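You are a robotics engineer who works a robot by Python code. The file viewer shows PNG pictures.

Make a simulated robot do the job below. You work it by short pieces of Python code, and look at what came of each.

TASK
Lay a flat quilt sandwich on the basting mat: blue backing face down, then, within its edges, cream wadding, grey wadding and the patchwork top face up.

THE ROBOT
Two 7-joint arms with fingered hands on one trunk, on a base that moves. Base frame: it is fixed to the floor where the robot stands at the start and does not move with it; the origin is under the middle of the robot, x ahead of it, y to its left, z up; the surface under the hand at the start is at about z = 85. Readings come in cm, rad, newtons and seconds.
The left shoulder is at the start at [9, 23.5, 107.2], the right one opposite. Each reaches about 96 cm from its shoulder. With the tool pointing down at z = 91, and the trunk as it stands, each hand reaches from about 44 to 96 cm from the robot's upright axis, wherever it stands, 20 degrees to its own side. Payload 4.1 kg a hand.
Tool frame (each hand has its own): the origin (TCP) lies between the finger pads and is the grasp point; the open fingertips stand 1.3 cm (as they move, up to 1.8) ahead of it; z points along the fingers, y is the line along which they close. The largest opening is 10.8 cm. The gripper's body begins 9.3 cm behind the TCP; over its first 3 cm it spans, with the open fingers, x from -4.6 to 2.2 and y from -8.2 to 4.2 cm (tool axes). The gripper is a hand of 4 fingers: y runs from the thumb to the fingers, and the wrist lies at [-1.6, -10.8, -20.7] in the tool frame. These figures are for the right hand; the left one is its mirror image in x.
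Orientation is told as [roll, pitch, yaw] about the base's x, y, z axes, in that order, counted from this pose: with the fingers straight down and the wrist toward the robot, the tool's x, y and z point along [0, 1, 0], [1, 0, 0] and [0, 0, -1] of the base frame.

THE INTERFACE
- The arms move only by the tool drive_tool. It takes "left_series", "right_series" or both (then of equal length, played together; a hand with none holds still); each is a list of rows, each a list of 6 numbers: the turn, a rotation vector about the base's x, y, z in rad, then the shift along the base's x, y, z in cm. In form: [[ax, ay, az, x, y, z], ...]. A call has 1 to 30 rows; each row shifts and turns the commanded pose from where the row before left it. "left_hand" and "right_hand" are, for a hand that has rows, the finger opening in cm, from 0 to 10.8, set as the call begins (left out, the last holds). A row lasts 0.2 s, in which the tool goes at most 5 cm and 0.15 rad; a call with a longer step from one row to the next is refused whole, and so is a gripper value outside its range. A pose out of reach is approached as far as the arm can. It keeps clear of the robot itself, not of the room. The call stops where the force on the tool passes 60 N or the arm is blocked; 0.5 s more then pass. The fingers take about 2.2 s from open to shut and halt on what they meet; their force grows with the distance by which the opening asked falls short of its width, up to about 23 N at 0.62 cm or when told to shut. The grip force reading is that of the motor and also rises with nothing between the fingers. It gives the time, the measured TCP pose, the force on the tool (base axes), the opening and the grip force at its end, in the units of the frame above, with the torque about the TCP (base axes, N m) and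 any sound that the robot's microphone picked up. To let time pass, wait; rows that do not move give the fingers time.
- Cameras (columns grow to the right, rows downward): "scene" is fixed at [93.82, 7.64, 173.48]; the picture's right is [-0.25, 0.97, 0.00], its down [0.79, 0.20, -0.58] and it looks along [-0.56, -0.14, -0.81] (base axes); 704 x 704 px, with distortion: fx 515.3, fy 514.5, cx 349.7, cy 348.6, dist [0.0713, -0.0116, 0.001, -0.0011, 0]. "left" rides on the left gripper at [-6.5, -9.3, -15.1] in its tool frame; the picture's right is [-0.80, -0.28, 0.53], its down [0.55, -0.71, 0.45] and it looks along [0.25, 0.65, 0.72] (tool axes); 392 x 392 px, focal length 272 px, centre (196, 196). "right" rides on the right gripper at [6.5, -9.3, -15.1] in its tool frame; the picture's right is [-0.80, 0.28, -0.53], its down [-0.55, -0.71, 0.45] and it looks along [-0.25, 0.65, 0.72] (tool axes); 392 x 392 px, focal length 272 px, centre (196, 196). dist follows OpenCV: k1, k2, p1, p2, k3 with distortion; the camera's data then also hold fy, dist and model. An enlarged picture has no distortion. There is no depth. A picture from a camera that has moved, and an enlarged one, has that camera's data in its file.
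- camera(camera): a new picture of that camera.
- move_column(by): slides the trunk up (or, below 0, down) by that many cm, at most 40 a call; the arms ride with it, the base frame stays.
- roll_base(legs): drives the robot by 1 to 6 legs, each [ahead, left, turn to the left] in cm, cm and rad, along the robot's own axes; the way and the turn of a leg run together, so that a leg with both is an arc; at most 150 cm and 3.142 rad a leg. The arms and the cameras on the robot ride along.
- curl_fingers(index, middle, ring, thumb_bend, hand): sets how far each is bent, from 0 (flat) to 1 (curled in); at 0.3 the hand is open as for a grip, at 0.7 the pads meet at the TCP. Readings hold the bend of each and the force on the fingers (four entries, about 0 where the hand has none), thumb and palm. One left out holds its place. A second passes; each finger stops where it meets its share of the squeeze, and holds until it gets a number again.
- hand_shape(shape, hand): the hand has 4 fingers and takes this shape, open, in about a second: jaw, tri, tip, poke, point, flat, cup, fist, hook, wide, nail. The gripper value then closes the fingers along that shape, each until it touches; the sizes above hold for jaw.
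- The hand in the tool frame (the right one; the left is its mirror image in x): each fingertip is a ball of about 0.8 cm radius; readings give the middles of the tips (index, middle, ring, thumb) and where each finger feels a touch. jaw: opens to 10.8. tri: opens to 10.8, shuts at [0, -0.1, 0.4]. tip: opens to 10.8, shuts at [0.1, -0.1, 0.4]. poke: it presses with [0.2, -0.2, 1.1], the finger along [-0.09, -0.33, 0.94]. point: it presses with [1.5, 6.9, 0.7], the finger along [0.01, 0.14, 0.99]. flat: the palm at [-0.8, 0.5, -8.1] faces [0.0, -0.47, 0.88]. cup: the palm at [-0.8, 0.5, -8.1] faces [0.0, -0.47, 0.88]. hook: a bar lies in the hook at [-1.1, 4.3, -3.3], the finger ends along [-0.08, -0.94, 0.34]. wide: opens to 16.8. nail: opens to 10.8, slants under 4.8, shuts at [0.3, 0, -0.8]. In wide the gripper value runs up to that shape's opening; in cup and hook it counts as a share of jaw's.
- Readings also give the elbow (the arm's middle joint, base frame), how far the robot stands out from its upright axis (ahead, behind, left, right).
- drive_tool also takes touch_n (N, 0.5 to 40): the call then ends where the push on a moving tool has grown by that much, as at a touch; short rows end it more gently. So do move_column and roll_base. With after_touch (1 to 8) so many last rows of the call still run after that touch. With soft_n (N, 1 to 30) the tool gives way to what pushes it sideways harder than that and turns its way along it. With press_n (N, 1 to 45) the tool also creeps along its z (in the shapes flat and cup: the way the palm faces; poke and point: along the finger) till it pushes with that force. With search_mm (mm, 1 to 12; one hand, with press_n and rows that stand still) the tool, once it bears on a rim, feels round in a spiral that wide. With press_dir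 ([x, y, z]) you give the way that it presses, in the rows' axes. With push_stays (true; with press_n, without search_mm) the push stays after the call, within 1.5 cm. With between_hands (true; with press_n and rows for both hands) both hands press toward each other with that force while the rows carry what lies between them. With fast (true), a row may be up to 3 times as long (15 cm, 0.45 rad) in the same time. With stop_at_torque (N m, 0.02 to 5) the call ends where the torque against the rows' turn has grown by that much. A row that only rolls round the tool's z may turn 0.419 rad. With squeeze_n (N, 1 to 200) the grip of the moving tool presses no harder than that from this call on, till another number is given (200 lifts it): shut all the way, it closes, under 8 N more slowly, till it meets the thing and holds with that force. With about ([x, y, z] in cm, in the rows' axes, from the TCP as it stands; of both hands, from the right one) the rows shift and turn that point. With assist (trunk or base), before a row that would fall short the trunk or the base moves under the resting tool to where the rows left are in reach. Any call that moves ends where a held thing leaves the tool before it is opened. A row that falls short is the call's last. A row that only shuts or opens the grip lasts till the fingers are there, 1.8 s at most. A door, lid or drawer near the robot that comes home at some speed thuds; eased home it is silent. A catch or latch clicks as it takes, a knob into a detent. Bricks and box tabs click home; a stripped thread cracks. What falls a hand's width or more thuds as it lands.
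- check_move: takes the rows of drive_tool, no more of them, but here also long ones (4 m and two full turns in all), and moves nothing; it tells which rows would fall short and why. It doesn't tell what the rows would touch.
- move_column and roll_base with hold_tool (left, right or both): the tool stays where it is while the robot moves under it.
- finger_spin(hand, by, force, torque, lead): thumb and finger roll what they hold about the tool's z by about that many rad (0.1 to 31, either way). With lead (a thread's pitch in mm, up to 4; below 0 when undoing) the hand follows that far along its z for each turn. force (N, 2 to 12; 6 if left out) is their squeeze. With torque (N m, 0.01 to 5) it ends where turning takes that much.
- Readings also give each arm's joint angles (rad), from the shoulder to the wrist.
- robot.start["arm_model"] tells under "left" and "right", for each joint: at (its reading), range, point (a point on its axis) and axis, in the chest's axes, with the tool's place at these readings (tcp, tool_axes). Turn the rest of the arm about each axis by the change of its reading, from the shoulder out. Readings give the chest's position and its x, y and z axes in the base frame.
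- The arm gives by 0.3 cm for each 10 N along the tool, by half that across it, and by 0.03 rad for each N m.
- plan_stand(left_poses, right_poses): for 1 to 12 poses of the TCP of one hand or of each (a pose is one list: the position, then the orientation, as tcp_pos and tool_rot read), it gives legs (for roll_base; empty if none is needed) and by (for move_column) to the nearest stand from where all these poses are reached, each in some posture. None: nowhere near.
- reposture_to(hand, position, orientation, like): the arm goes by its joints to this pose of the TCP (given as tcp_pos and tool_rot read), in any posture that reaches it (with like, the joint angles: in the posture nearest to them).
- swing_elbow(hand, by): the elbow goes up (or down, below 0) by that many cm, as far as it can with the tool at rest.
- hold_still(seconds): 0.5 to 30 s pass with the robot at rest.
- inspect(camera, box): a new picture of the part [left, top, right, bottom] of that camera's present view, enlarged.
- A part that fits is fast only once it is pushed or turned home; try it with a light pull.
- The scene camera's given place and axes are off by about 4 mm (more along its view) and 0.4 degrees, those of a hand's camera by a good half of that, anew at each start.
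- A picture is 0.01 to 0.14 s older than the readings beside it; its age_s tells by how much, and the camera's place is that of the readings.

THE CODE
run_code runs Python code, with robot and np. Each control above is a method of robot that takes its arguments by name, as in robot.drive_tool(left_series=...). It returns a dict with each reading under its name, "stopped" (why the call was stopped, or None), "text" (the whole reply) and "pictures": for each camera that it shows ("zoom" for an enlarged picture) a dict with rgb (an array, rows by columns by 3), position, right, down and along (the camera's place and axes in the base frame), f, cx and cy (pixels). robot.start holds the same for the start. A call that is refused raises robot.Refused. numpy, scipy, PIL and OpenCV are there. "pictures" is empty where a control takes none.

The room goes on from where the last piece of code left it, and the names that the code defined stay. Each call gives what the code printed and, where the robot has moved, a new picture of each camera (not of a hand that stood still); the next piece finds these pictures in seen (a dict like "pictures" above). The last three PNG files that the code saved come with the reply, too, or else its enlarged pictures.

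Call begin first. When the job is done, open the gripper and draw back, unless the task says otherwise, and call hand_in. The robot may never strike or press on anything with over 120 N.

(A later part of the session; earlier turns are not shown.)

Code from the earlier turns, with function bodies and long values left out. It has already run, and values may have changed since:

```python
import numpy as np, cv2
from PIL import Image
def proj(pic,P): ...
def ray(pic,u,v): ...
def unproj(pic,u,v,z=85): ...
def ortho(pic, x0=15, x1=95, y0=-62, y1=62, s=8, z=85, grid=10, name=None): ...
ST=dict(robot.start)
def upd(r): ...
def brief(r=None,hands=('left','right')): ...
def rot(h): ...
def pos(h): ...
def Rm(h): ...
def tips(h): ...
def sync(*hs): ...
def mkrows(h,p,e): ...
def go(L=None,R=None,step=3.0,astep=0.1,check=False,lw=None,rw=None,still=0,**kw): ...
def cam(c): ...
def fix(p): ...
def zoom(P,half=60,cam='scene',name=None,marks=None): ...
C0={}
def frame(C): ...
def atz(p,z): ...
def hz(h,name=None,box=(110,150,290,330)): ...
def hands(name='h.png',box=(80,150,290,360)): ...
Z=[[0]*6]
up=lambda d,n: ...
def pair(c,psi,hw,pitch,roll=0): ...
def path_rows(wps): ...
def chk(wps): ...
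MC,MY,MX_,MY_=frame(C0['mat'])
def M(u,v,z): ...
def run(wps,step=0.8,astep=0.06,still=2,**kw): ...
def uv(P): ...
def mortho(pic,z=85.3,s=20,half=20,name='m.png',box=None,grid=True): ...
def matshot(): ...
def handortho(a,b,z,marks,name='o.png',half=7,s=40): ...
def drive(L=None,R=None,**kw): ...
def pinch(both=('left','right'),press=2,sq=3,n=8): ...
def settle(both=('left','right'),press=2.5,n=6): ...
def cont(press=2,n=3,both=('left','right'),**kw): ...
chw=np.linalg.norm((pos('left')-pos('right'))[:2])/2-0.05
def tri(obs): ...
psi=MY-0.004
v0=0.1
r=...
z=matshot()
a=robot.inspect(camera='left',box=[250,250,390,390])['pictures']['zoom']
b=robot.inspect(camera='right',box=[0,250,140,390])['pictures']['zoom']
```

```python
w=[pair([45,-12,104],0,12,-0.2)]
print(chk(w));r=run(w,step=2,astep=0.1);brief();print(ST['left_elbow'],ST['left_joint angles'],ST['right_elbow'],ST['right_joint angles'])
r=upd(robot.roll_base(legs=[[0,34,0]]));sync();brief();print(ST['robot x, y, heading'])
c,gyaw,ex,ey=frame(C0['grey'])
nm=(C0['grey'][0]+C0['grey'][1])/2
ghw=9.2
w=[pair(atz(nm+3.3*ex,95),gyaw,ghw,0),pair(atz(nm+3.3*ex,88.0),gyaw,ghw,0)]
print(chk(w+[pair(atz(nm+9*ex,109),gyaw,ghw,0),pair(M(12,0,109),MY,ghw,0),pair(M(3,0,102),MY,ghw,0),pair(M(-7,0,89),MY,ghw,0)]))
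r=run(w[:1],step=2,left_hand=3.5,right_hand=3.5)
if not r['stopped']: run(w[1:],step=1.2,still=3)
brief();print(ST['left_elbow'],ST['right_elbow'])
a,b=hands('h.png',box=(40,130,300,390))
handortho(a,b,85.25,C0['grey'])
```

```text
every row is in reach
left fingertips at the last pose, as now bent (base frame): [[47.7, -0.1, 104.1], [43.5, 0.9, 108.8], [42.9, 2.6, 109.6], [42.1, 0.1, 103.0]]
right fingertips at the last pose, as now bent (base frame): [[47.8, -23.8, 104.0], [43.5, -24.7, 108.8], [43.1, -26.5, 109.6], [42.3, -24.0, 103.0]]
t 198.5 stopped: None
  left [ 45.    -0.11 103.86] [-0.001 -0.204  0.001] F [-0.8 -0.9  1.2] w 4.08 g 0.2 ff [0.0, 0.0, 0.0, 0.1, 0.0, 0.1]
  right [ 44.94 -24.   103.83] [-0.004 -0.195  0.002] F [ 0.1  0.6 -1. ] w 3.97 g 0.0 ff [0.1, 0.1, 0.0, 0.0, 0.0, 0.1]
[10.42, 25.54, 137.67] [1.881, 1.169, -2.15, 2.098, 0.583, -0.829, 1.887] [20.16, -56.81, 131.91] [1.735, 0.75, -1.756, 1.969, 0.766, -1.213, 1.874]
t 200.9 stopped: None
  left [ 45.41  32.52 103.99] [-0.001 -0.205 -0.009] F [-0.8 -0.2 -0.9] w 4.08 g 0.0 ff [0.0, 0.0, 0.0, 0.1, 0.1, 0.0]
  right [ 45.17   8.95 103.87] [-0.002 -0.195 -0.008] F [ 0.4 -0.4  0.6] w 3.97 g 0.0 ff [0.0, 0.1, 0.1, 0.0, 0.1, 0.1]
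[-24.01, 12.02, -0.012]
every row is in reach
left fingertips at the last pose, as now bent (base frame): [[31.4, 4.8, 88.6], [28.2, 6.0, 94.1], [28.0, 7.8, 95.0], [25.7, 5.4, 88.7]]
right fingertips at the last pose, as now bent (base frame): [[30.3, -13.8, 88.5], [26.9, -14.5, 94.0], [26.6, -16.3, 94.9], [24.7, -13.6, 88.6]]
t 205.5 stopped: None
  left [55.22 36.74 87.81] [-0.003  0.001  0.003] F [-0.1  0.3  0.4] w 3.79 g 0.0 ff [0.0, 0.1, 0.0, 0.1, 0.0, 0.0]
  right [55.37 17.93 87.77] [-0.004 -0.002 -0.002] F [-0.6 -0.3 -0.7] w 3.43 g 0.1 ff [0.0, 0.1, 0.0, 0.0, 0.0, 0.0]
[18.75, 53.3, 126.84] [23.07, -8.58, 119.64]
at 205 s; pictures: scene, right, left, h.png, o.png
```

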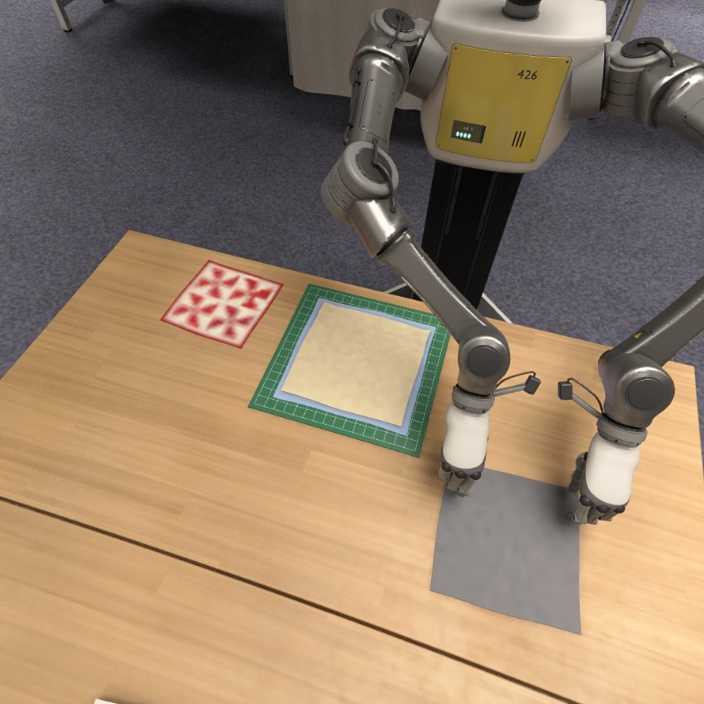

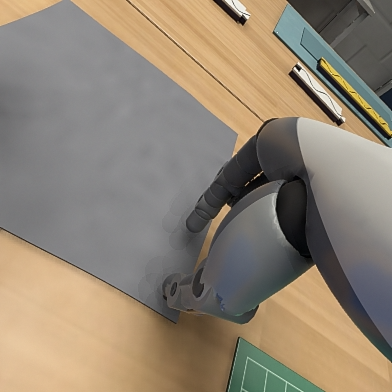

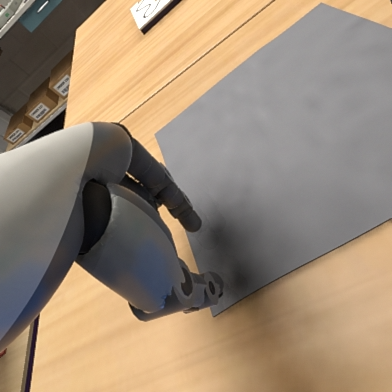

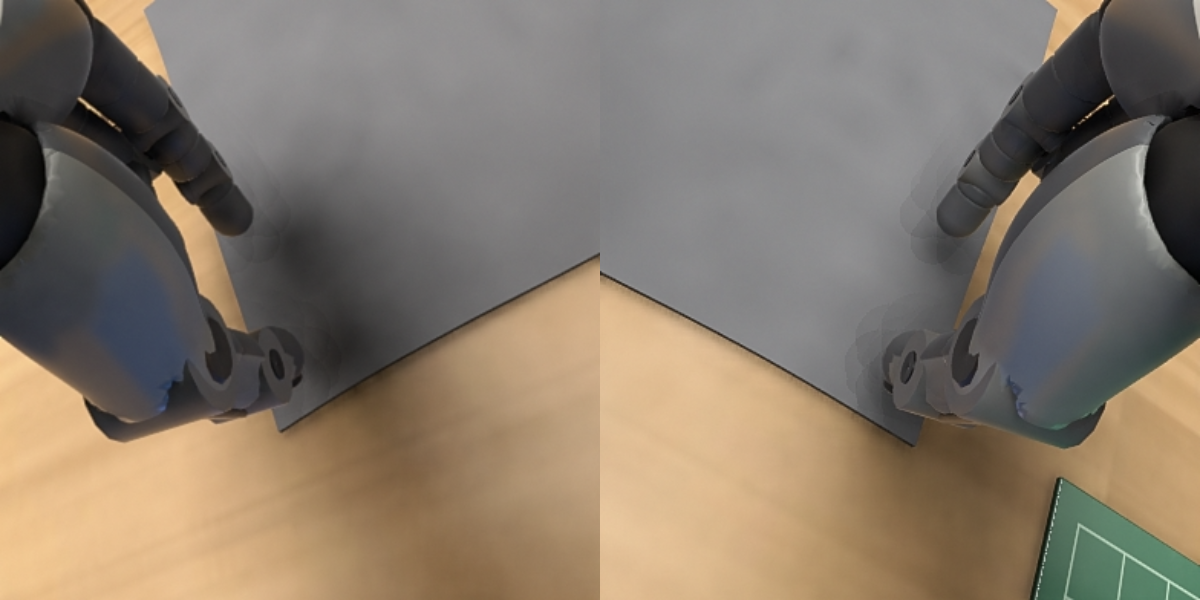

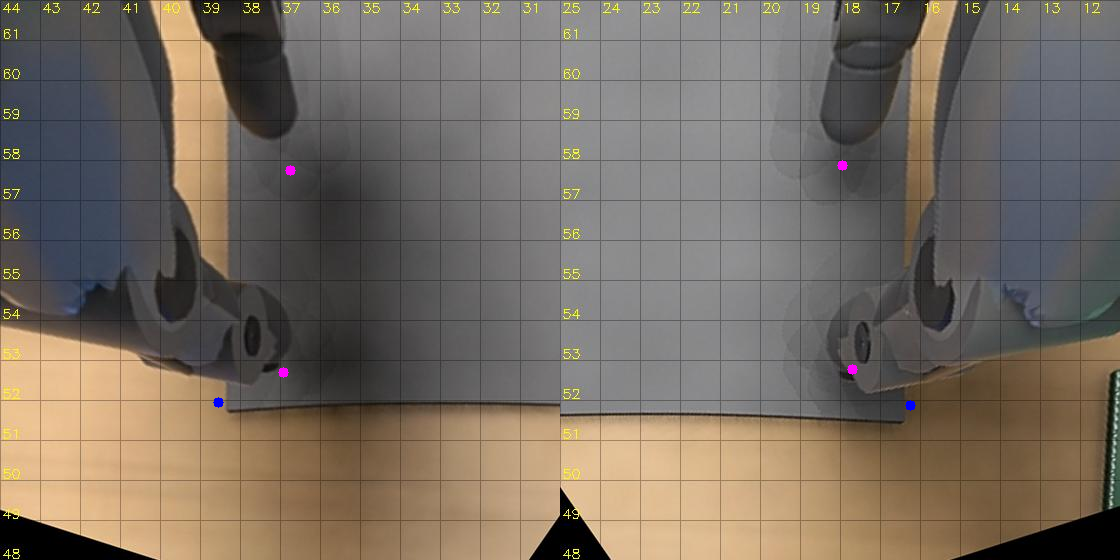

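```python
run([pair(atz(nm+3.1*ex,86.8),gyaw,ghw-0.1,0)],step=0.3,still=2);brief()
r=settle(press=2.3)
if not r['stopped']:
    pinch(press=2.0,sq=3)
if not ST['stopped']: cont(press=1.8,n=1)
hands('h1.png')
```

```text
t 206.9 stopped: None
  left [55.   36.86 86.75] [-0.003  0.001  0.003] F [ 0.4 -0.3 -0.2] w 3.79 g 0.0 ff [0.0, 0.0, 0.1, 0.0, 0.1, 0.1]
  right [55.03 18.19 86.62] [-0.004 -0.002 -0.002] F [-0.3  0.4 -0.4] w 3.43 g 0.1 ff [0.1, 0.0, 0.0, 0.1, 0.0, 0.0]
[0.62, 1.14] [np.float64(86.53), np.float64(86.63)]
[2.38, 2.34] [np.float64(86.49), np.float64(86.61)]
[(2.8, 2.8, np.float64(86.46), 0.8), (2.42, 3.2, np.float64(86.61), 1.2)]
t 210.6 stopped: None
  left [55.12 36.74 86.46] [-0.003  0.001  0.003] F [0.2 0.  0.8] w 2.8 g 2.8 ff [0.1, 0.0, 0.0, 0.1, 0.0, 0.1]
  right [54.92 18.23 86.61] [-0.002 -0.002 -0.002] F [-0.1 -0.7  1.2] w 2.42 g 3.2 ff [0.1, 0.0, 0.0, 0.0, 0.0, 0.0]
[[[0.04, 1.93, 0.36], [0.91, -0.43, -5.73], [2.72, -0.67, -6.49], [-0.02, -1.68, 0.25]], [[0.13, 1.63, 0.28], [-0.93, -0.38, -5.73], [-2.66, -0.69, -6.47], [-0.07, -1.86, 0.25]]]
[(2.79, 3.5, 86.37, 1.28), (1.59, 2.7, 86.44, 1.58)]
[[[0.04, 1.93, 0.36], [-0.02, -1.68, 0.25]], [[0.11, 1.23, 0.37], [0.04, -1.49, 0.28]]]
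at 212 s; pictures: scene, right, left, h1.png
```

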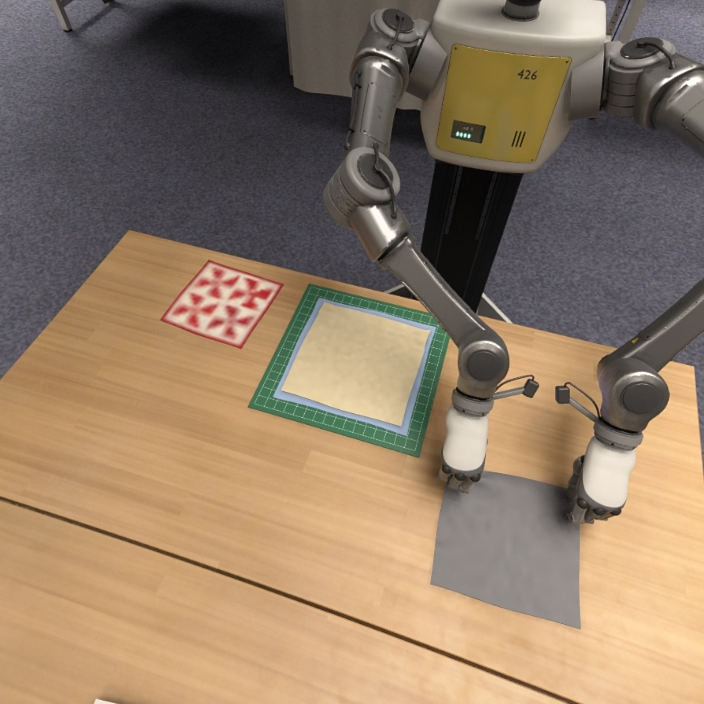

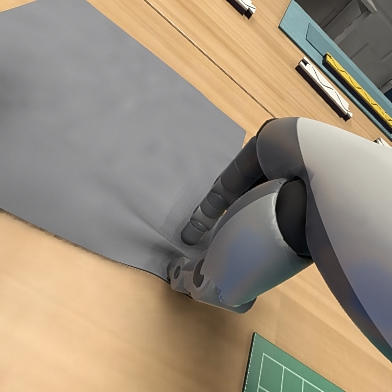

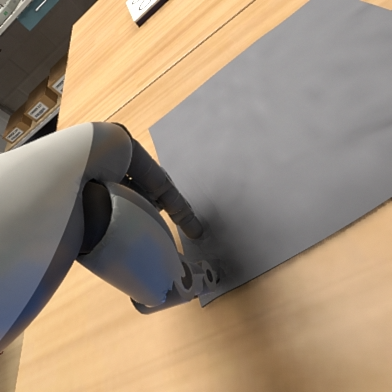

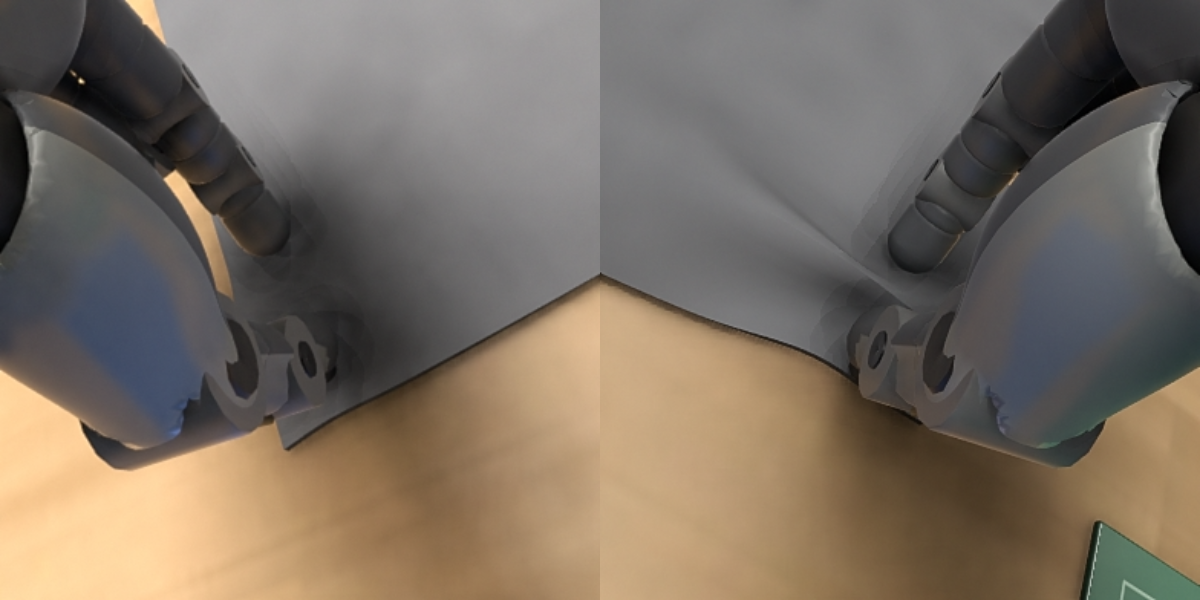

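```python
cont(press=1.8,n=1,squeeze_n=5,left_hand=0,right_hand=0)
if not ST['stopped']: cont(press=1.8,n=2)
hands('h1.png')
```

```text
[(2.04, 4.8, 86.35, 2.0), (1.1, 5.4, 86.44, 1.41)]
[[[-0.09, 1.34, 0.13], [-0.1, -1.17, 0.18]], [[0.27, 0.77, 0.26], [0.1, -1.2, 0.22]]]
[(1.18, 5.0, 86.38, 2.02), (0.66, 4.9, 86.46, 2.07)]
[(1.23, 5.1, 86.36, 1.58), (0.58, 5.0, 86.48, 2.42)]
[[[-0.18, 1.05, 0.29], [-0.1, -0.93, 0.16]], [[0.14, 0.75, 0.43], [0.07, -1.03, 0.24]]]
at 215 s; pictures: scene, right, left, h1.png
```

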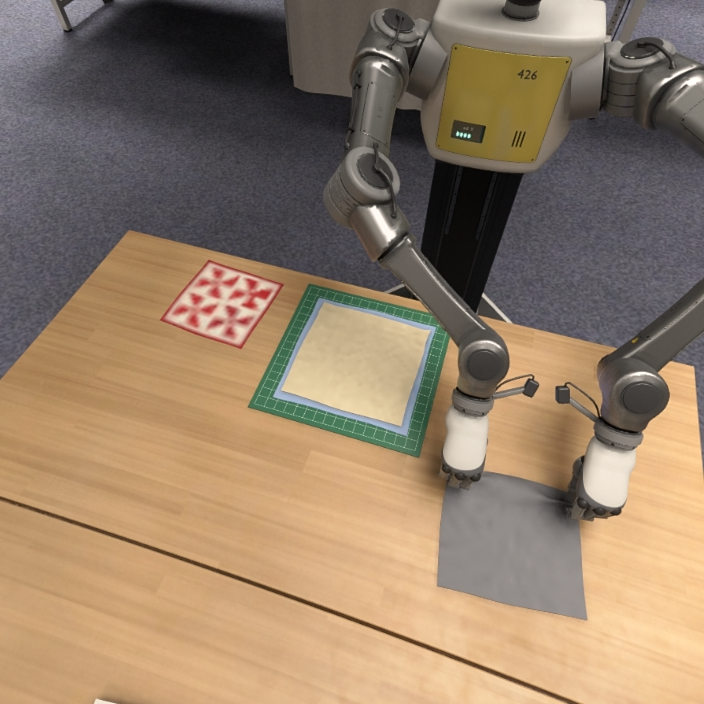

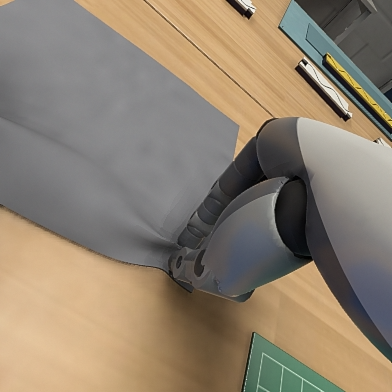

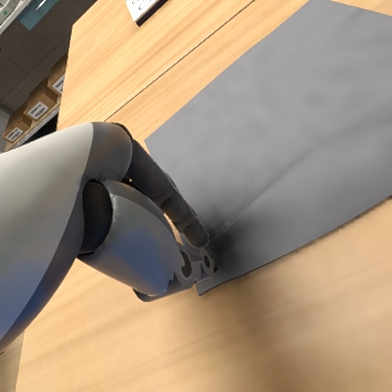

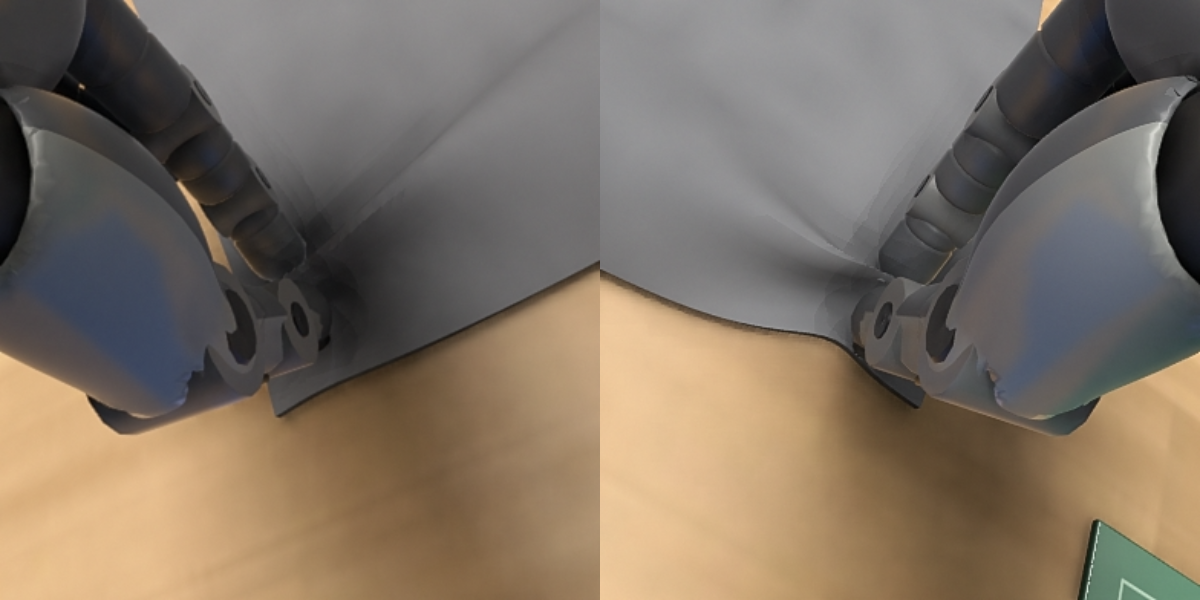

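```python
rows=up(0.15,4)+[np.r_[0,0,0,0.15*ex+[0,0,0.5]]]*6+Z*2
r=drive(rows,rows);brief();print([[ST[h+'_fingertips'][i] for i in(0,3)] for h in('left','right')])
hands('h1.png')
ghw=np.linalg.norm((pos('left')-pos('right'))[:2])/2-0.05;print(ghw)
ok=not r['stopped'] and min(ST['left_width'],ST['right_width'])>0.3
if ok:
    r=run([pair(atz(nm+8*ex,99),gyaw,ghw,0),pair(atz(nm+8*ex,109),gyaw,ghw,0)],step=1.0);brief()
    if not r['stopped']:
        r=run([pair(M(11.5,0,109),MY,ghw,0)],step=1.5,still=5);brief()
z=zoom(M(10,0,97),half=150,name='z.png')
```

```text
t 218.1 stopped: None
  left [55.71 36.82 89.91] [-0.003  0.001  0.003] F [ 0.6 -0.6 -0.5] w 1.28 g 4.7 ff [0.1, 0.1, 0.1, 0.0, 0.0, 0.0]
  right [56.02 18.37 90.04] [-0.002 -0.002 -0.002] F [-0.4 -0.3 -0.1] w 0.58 g 5.0 ff [0.0, 0.0, 0.0, 0.0, 0.1, 0.1]
[[[-0.18, 1.05, 0.29], [-0.1, -0.93, 0.16]], [[0.14, 0.75, 0.43], [0.07, -1.03, 0.24]]]
9.176302076129959
t 223.7 stopped: None
  left [ 60.06  36.42 109.03] [ 0.003  0.004 -0.008] F [ 0.   0.2 -0.6] w 1.28 g 4.9 ff [0.0, 0.0, 0.1, 0.0, 0.0, 0.0]
  right [ 60.04  18.29 108.9 ] [-0.004 -0.002 -0.002] F [0.4 0.7 0.2] w 0.58 g 5.1 ff [0.1, 0.0, 0.0, 0.0, 0.0, 0.0]
t 230.9 stopped: None
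  left [ 47.13   3.5  108.98] [ 0.003  0.003 -0.067] F [ 0.8  1.2 -0.3] w 1.28 g 5.3 ff [0.0, 0.1, 0.1, 0.0, 0.0, 0.0]
  right [ 46.08 -14.6  108.81] [ 0.001  0.006 -0.065] F [-1.1 -0.7 -0.3] w 0.57 g 5.1 ff [0.0, 0.0, 0.0, 0.0, 0.0, 0.1]
at 231 s; pictures: scene, right, left, h1.png, z.png
```

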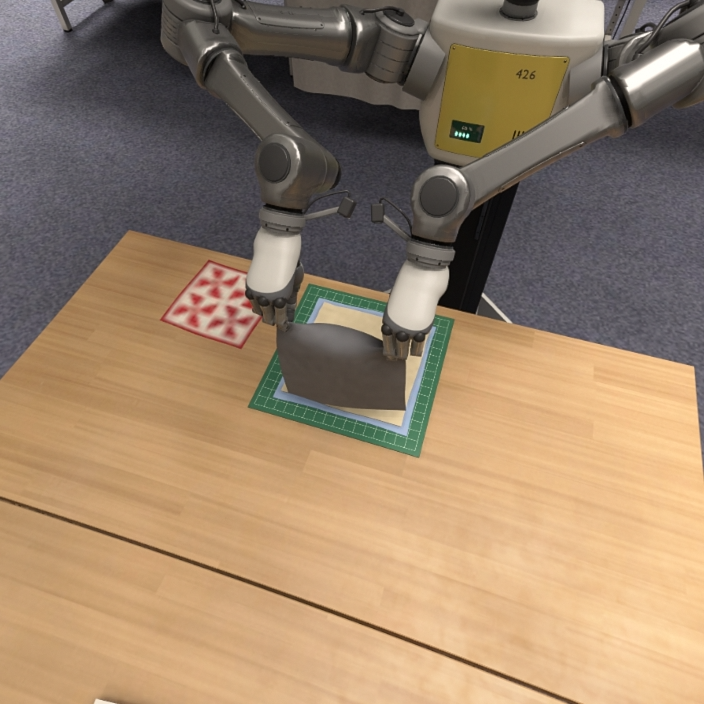

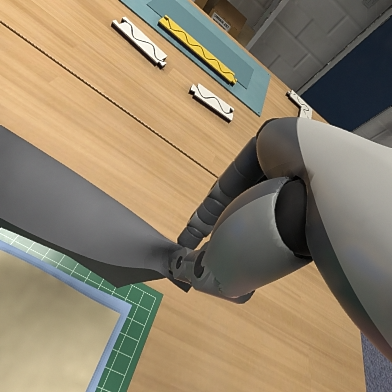

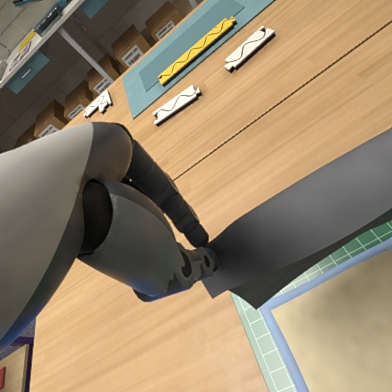

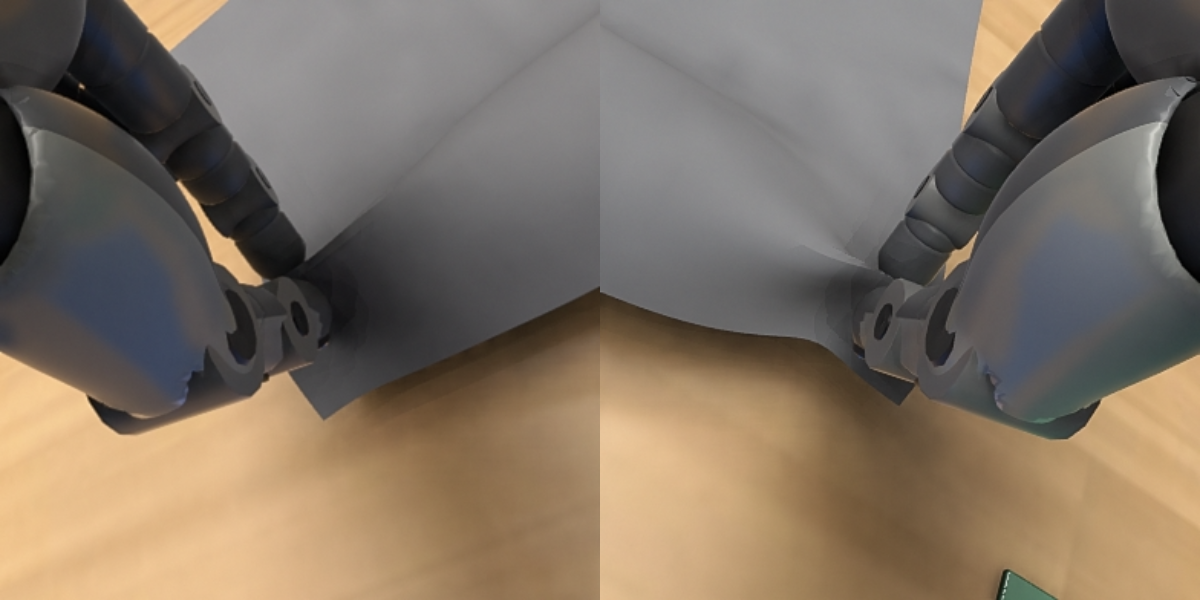

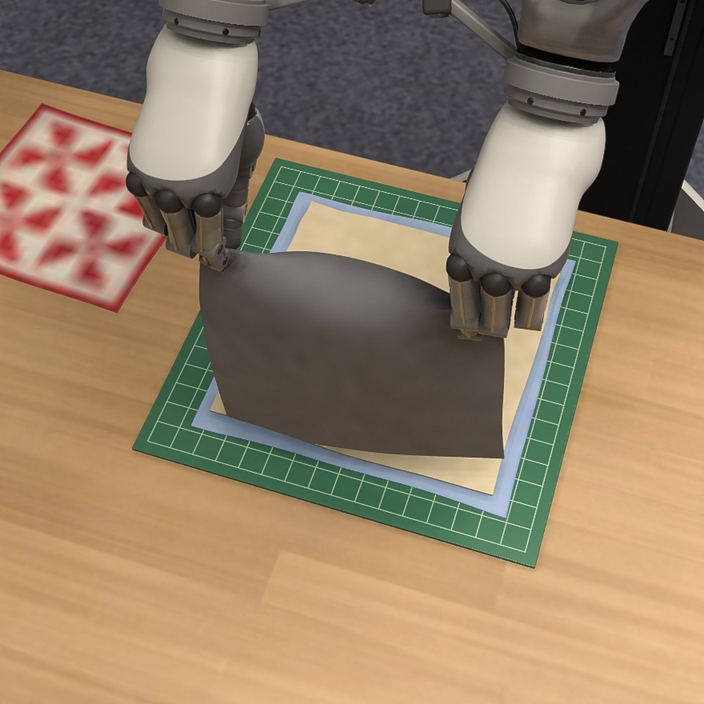

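```python
for o in([(z,503,458),(seen['left'],258,309)],[(z,227,415),(seen['right'],118,288)]):
    X,e=tri(o);print(X.round(2),uv(X).round(2),e)
print(uv(pos('left')),uv(pos('right')))
print(ST['left_elbow'],ST['left_joint angles'],ST['right_elbow'],ST['right_joint angles'])
```

```text
[47.4   6.77 90.66] [11.62 12.43] [0.2, 0.2]
[ 47.91 -15.28  88.88] [13.52 -9.54] [0.01, 0.01]
[11.56210982  9.15037208] [11.65250724 -8.97983279]
[18.5, 32.65, 142.88] [2.105, 0.485, -1.997, 1.634, 1.407, -0.867, 1.651] [9.71, -38.73, 134.51] [1.696, 1.227, -1.667, 1.962, 1.15, -1.042, 1.325]
at 231 s; pictures: none, as the robot has not moved
```

```python
def spair(u,v,z,theta,sk,hw,psi=None,pitch=0,roll=0):
    psi=MY if psi is None else psi
    p=pair(M(u,v,z),psi,np.sqrt(hw**2-sk**2),pitch,roll)
    d=np.cos(theta)*MX_+np.array([0,0,-np.sin(theta)])
    return dict(L=(p['L'][0]+sk*d,p['L'][1]),R=(p['R'][0]-sk*d,p['R'][1]))
sk=0.75
r=run([spair(10.3,0.1,107,np.pi/2,sk,ghw)],step=0.4,still=5);brief()
z=matshot();Image.fromarray(z['rgb']).save('z.png')
```

```text
t 234.4 stopped: None
  left [ 45.71   3.57 106.16] [ 0.005  0.003 -0.067] F [-0.1  0.1  0. ] w 1.28 g 5.1 ff [0.0, 0.0, 0.0, 0.0, 0.0, 0.0]
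  right [ 44.8  -14.33 107.64] [ 0.003  0.006 -0.065] F [ 0.1 -0.2 -0.1] w 0.57 g 5.4 ff [0.0, 0.1, 0.0, 0.0, 0.1, 0.0]
at 234 s; pictures: scene, right, left, z.png
```

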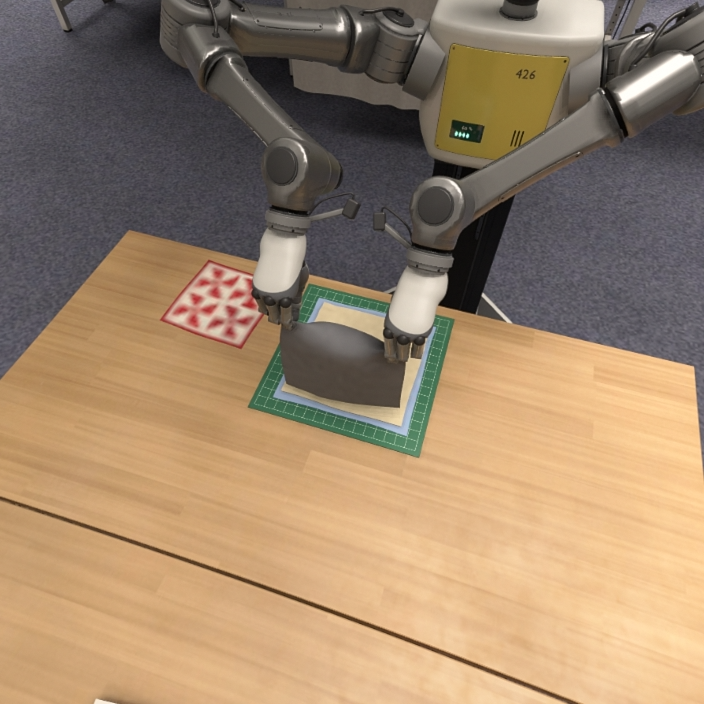

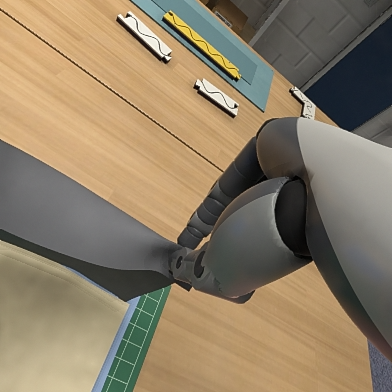

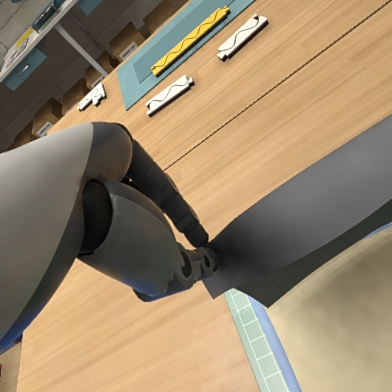

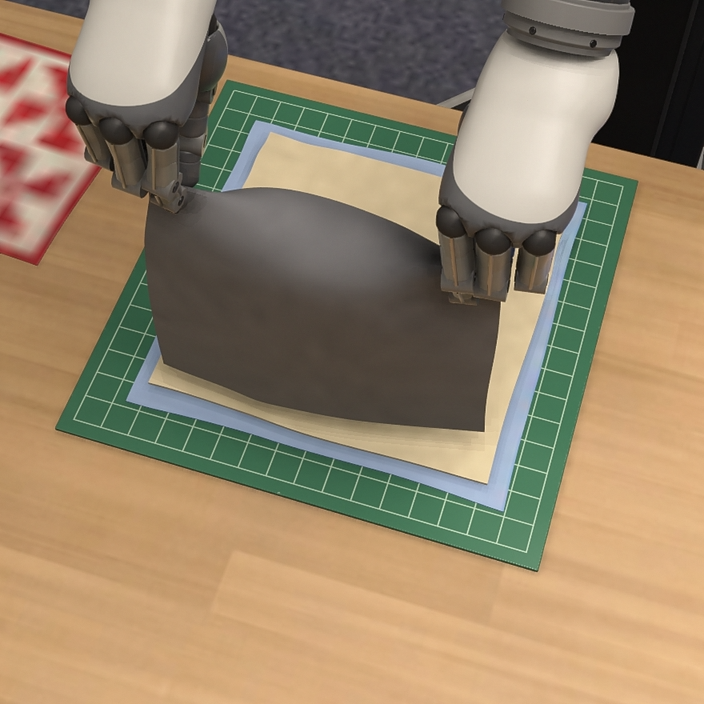

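```python
for o in([(z,484,431),(seen['left'],268,307)],[(z,163,363),(seen['right'],126,301)]):
    X,e=tri(o);print(X.round(2),uv(X).round(2),e)
print(uv(pos('left')),uv(pos('right')))
X=unproj(z,310,410,87.8);print(uv(X))
```

```text
[45.54  5.62 88.05] [ 9.84 11.17] [0.16, 0.16]
[ 45.63 -16.48  87.96] [ 11.32 -10.88] [0.07, 0.07]
[10.14051847  9.13092893] [10.35806064 -8.79086717]
[11.65475383 -0.22341984]
at 234 s; pictures: none, as the robot has not moved
```

```python
u0=10.8;v0=0.1;zb=85.7
r=run([spair(u0,v0,106,np.pi/2,sk,ghw,MY-0.035)],step=0.4,still=3)
w=[spair(u0,v0,zb+19.0,np.pi/2,sk,ghw,MY-0.035),spair(u0-2.2,v0,zb+18.6,1.42,sk,ghw,MY-0.025),spair(u0-4.4,v0,zb+17.7,1.3,sk,ghw,MY-0.015),spair(u0-6.4,v0,zb+16.5,1.2,sk,ghw,MY-0.008)]
r=run(w,step=0.5,still=3);brief()
GB=(-11.2,11.0,-10.95,11.25)
z=matshot();Image.fromarray(z['rgb']).save('z.png');mortho(z,z=85.8,box=GB)
```

```text
t 241.1 stopped: None
  left [ 40.43   4.2  101.33] [ 0.004 -0.002 -0.078] F [ 0.5 -0.1  0.1] w 1.28 g 5.4 ff [0.0, 0.0, 0.1, 0.1, 0.0, 0.1]
  right [ 38.49 -13.79 102.71] [ 0.004  0.001 -0.07 ] F [-0.5 -0.5 -0.1] w 0.56 g 5.0 ff [0.1, 0.0, 0.0, 0.1, 0.1, 0.0]
at 241 s; pictures: scene, right, left, z.png, m.png
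```

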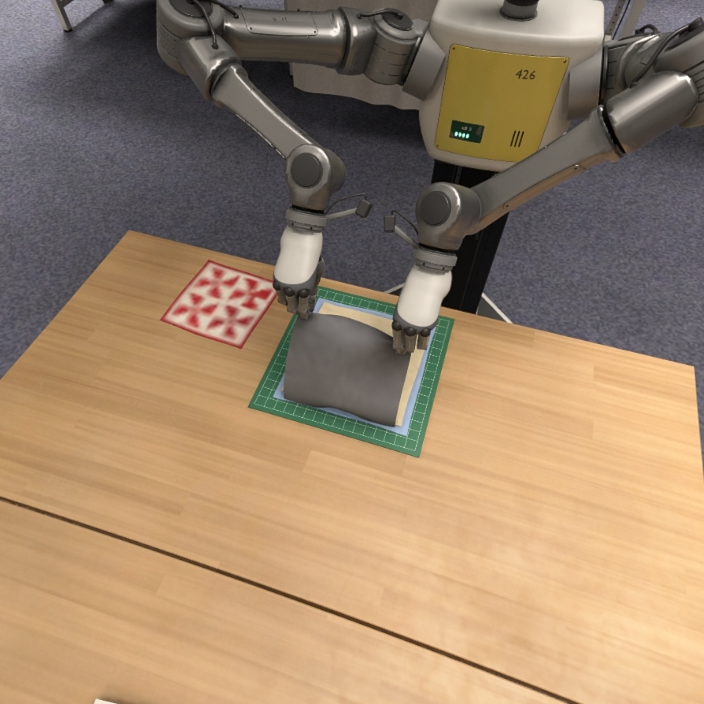

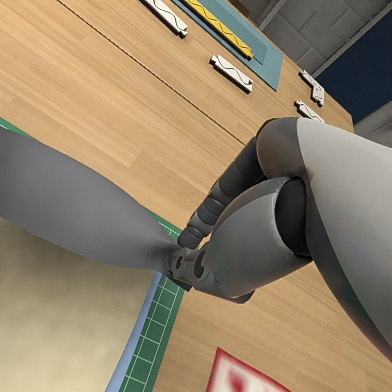

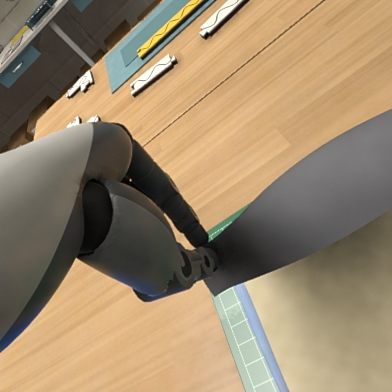

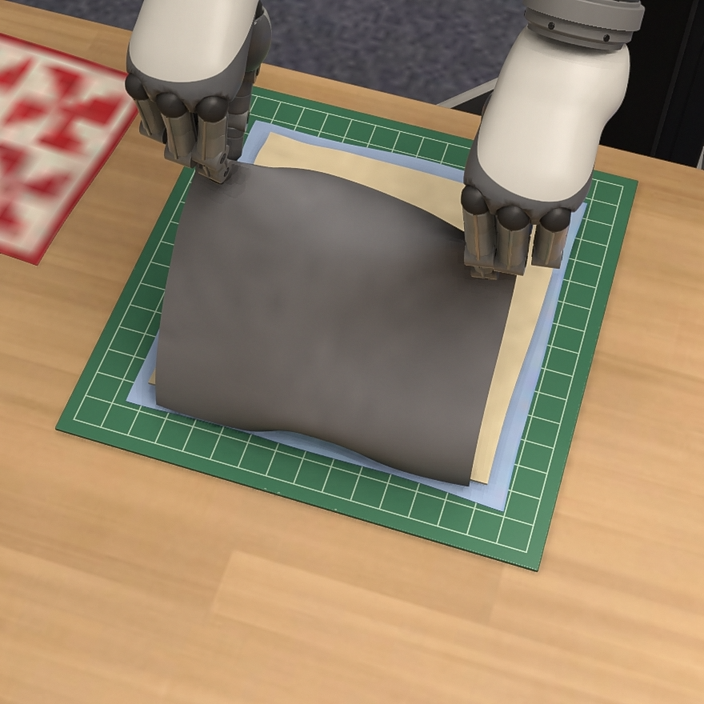

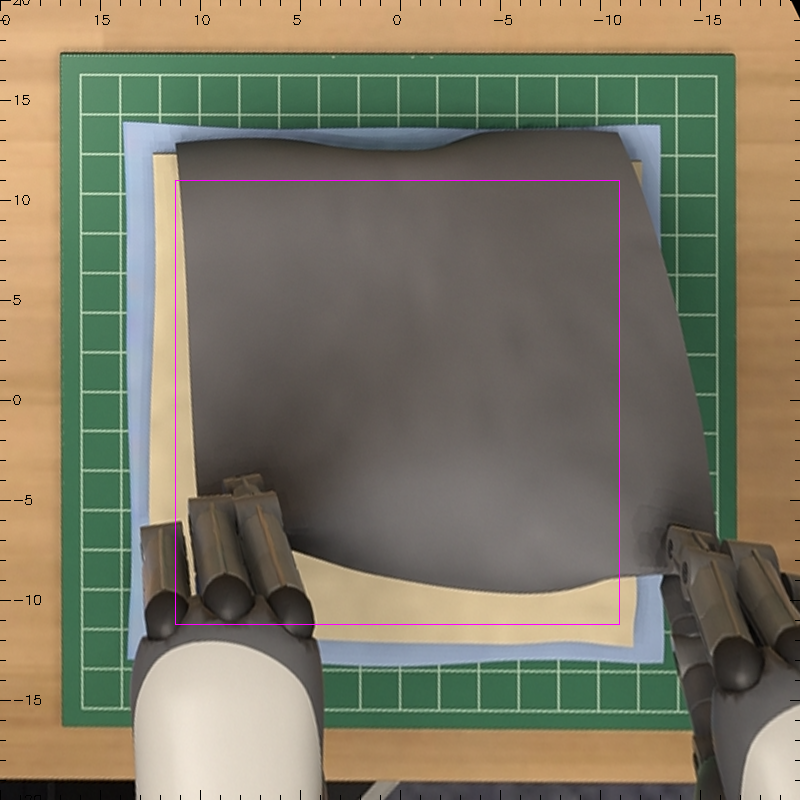

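```python
r=run([spair(3.0,v0,zb+16.4,1.12,sk,ghw,MY-0.005)],step=0.3,still=4);brief()
z=matshot();Image.fromarray(z['rgb']).save('z.png');mortho(z,z=85.8,box=GB)
```

```text
t 243.4 stopped: None
  left [ 38.92   4.29 101.31] [ 0.004 -0.002 -0.077] F [-0.3  0.4 -0.2] w 1.28 g 4.8 ff [0.0, 0.1, 0.1, 0.0, 0.1, 0.0]
  right [ 37.08 -13.74 102.75] [ 0.004  0.001 -0.07 ] F [-0.7  0.8 -0.3] w 0.54 g 4.7 ff [0.0, 0.1, 0.0, 0.0, 0.0, 0.0]
at 244 s; pictures: scene, right, left, z.png, m.png
```

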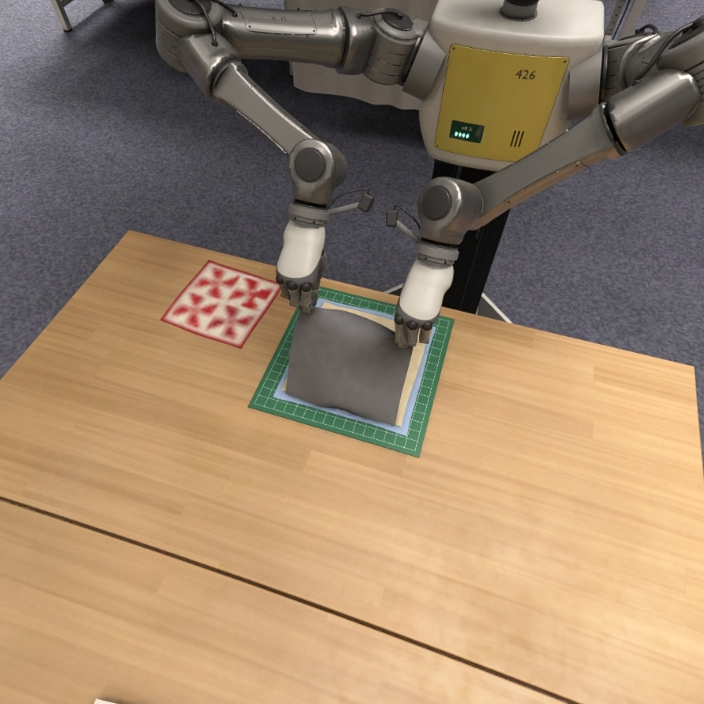

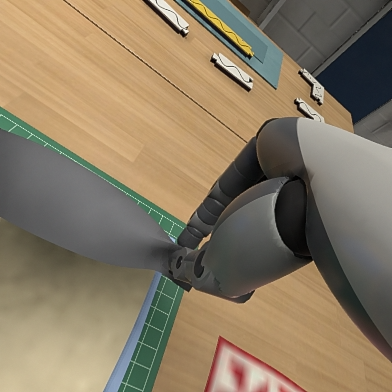

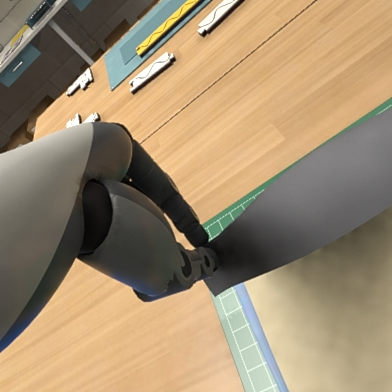

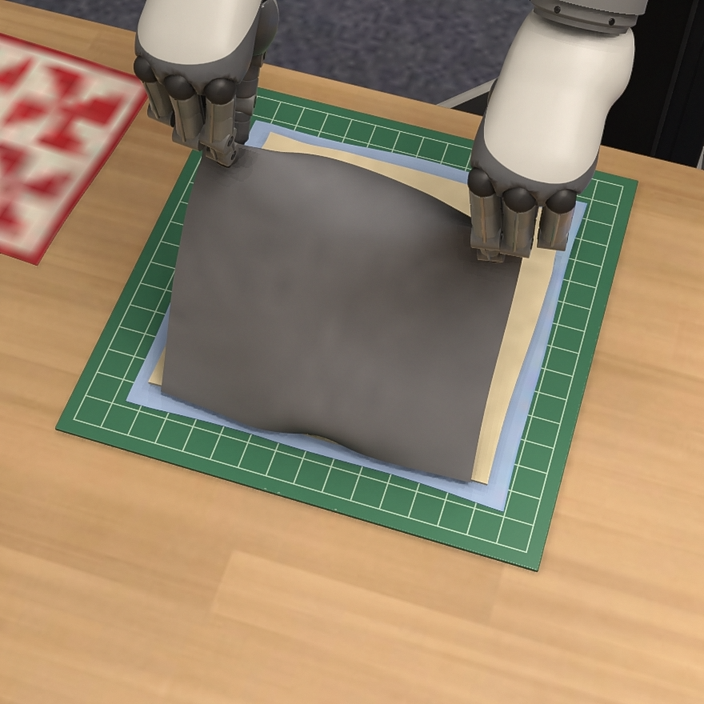

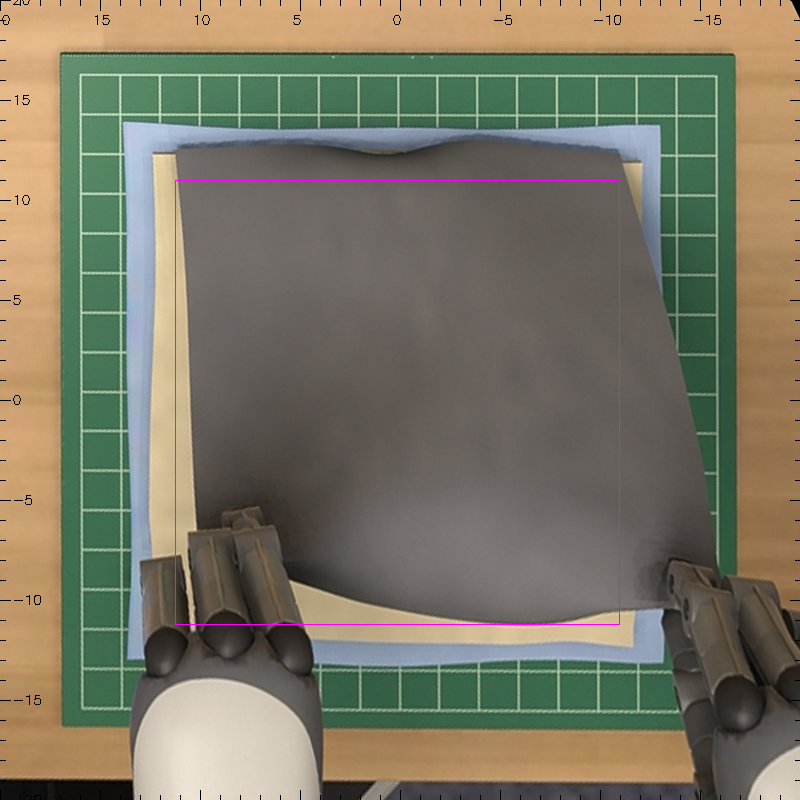

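```python
r=run([spair(1.9,v0,zb+16.4,1.08,sk,ghw,MY-0.005)],step=0.25,still=4);brief()
z=matshot();Image.fromarray(z['rgb']).save('z.png');mortho(z,z=85.8,box=GB)
```

```text
t 245.8 stopped: None
  left [ 37.9    4.15 101.32] [ 0.004 -0.002 -0.078] F [-0.3 -0.1  0. ] w 1.28 g 5.3 ff [0.1, 0.0, 0.1, 0.1, 0.1, 0.0]
  right [ 35.98 -13.73 102.7 ] [ 0.004  0.001 -0.07 ] F [-0.1 -0.9  0.2] w 0.42 g 4.8 ff [0.0, 0.0, 0.0, 0.0, 0.0, 0.1]
at 246 s; pictures: scene, right, left, z.png, m.png
```

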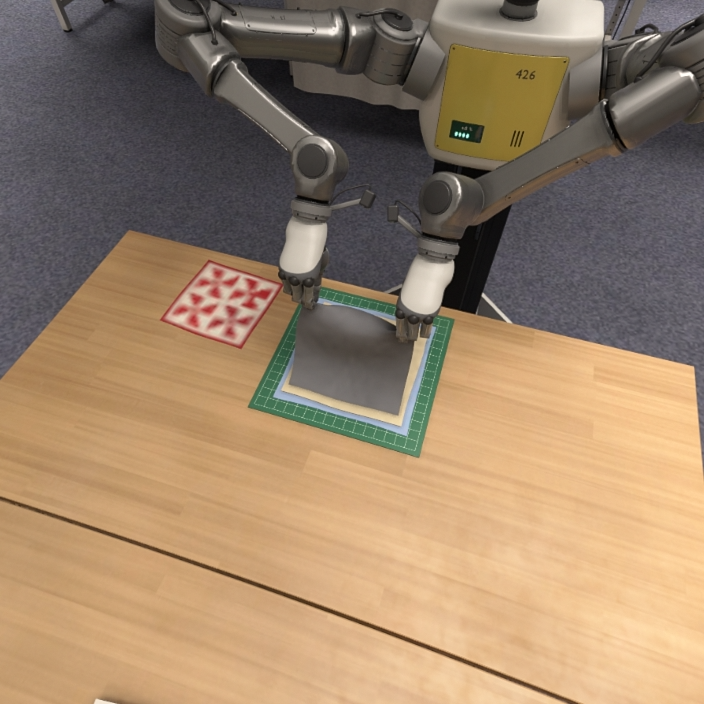

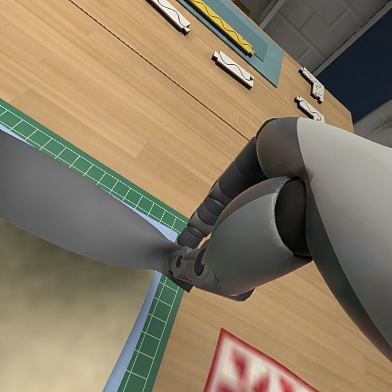

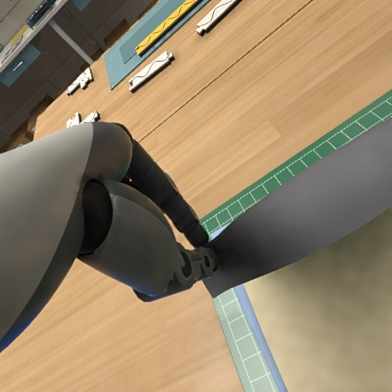

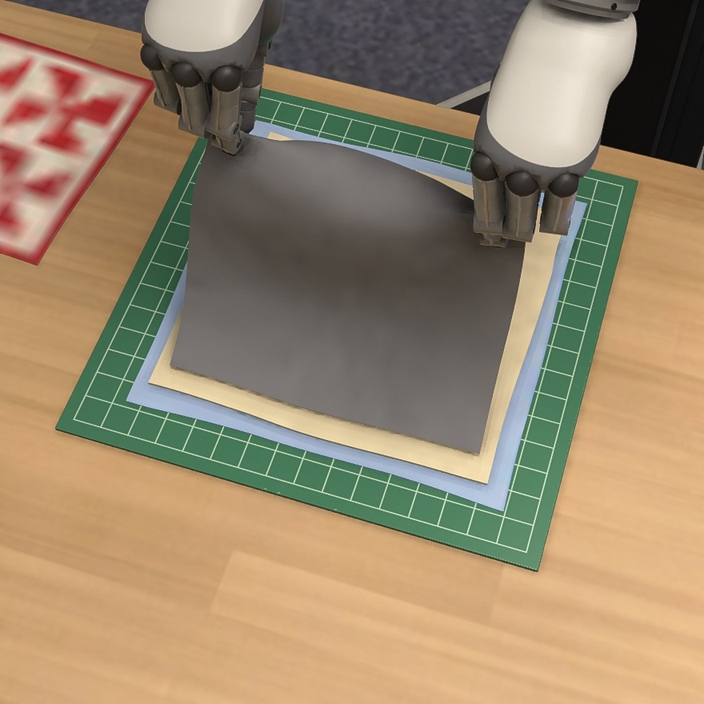

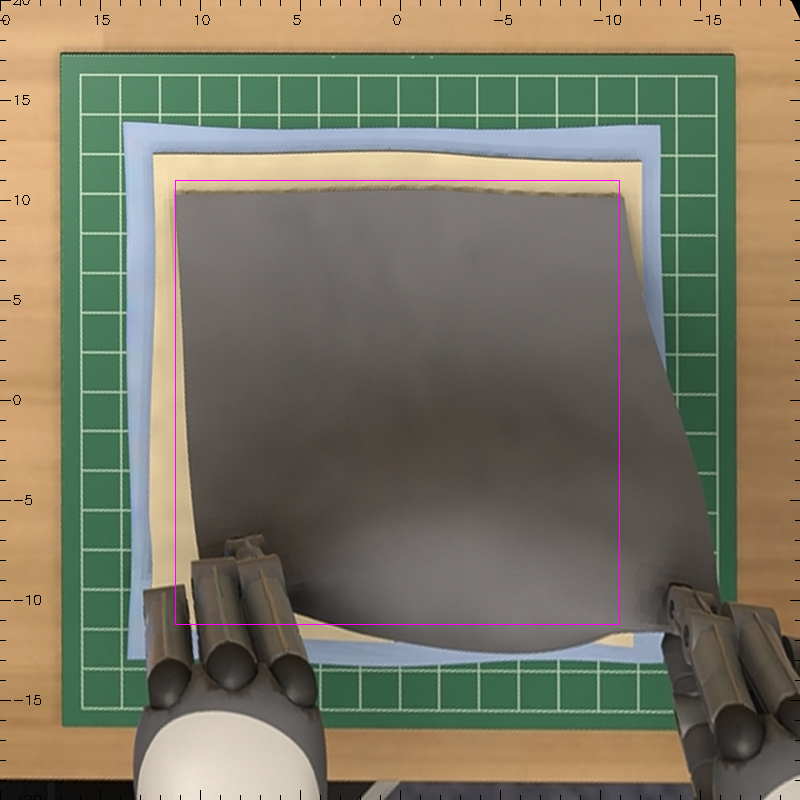

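```python
u0=11.3;v0=0.2
w=[spair(5,v0,zb+18.2,1.3,sk,ghw,MY-0.015),spair(8.5,v0,zb+20.3,1.5,sk,ghw,MY-0.03),spair(u0,v0,zb+20.3,np.pi/2,sk,ghw,MY-0.035)]
r=run(w,step=0.5,still=5)
if not r['stopped']:
    w=[spair(u0,v0,zb+19.2,np.pi/2,sk,ghw,MY-0.035),spair(u0-2.5,v0,zb+18.8,1.42,sk,ghw,MY-0.025),spair(u0-5,v0,zb+18.0,1.3,sk,ghw,MY-0.015),spair(u0-7,v0,zb+17.1,1.2,sk,ghw,MY-0.008),spair(u0-8.2,v0,zb+16.4,1.1,sk,ghw,MY-0.005)]
    r=run(w,step=0.5,still=3)
brief()
z=matshot();Image.fromarray(z['rgb']).save('z.png');mortho(z,z=85.8,box=GB)
```

```text
t 257.7 stopped: None
  left [ 38.95   4.48 101.29] [ 0.001  0.001 -0.076] F [-0.7  0.5  0.3] w 1.28 g 5.2 ff [0.1, 0.1, 0.0, 0.0, 0.0, 0.0]
  right [ 37.17 -13.6  102.58] [ 0.008 -0.001 -0.069] F [0.  0.1 0.2] w 0.6 g 4.6 ff [0.0, 0.0, 0.0, 0.1, 0.0, 0.1]
at 258 s; pictures: scene, right, left, z.png, m.png
```

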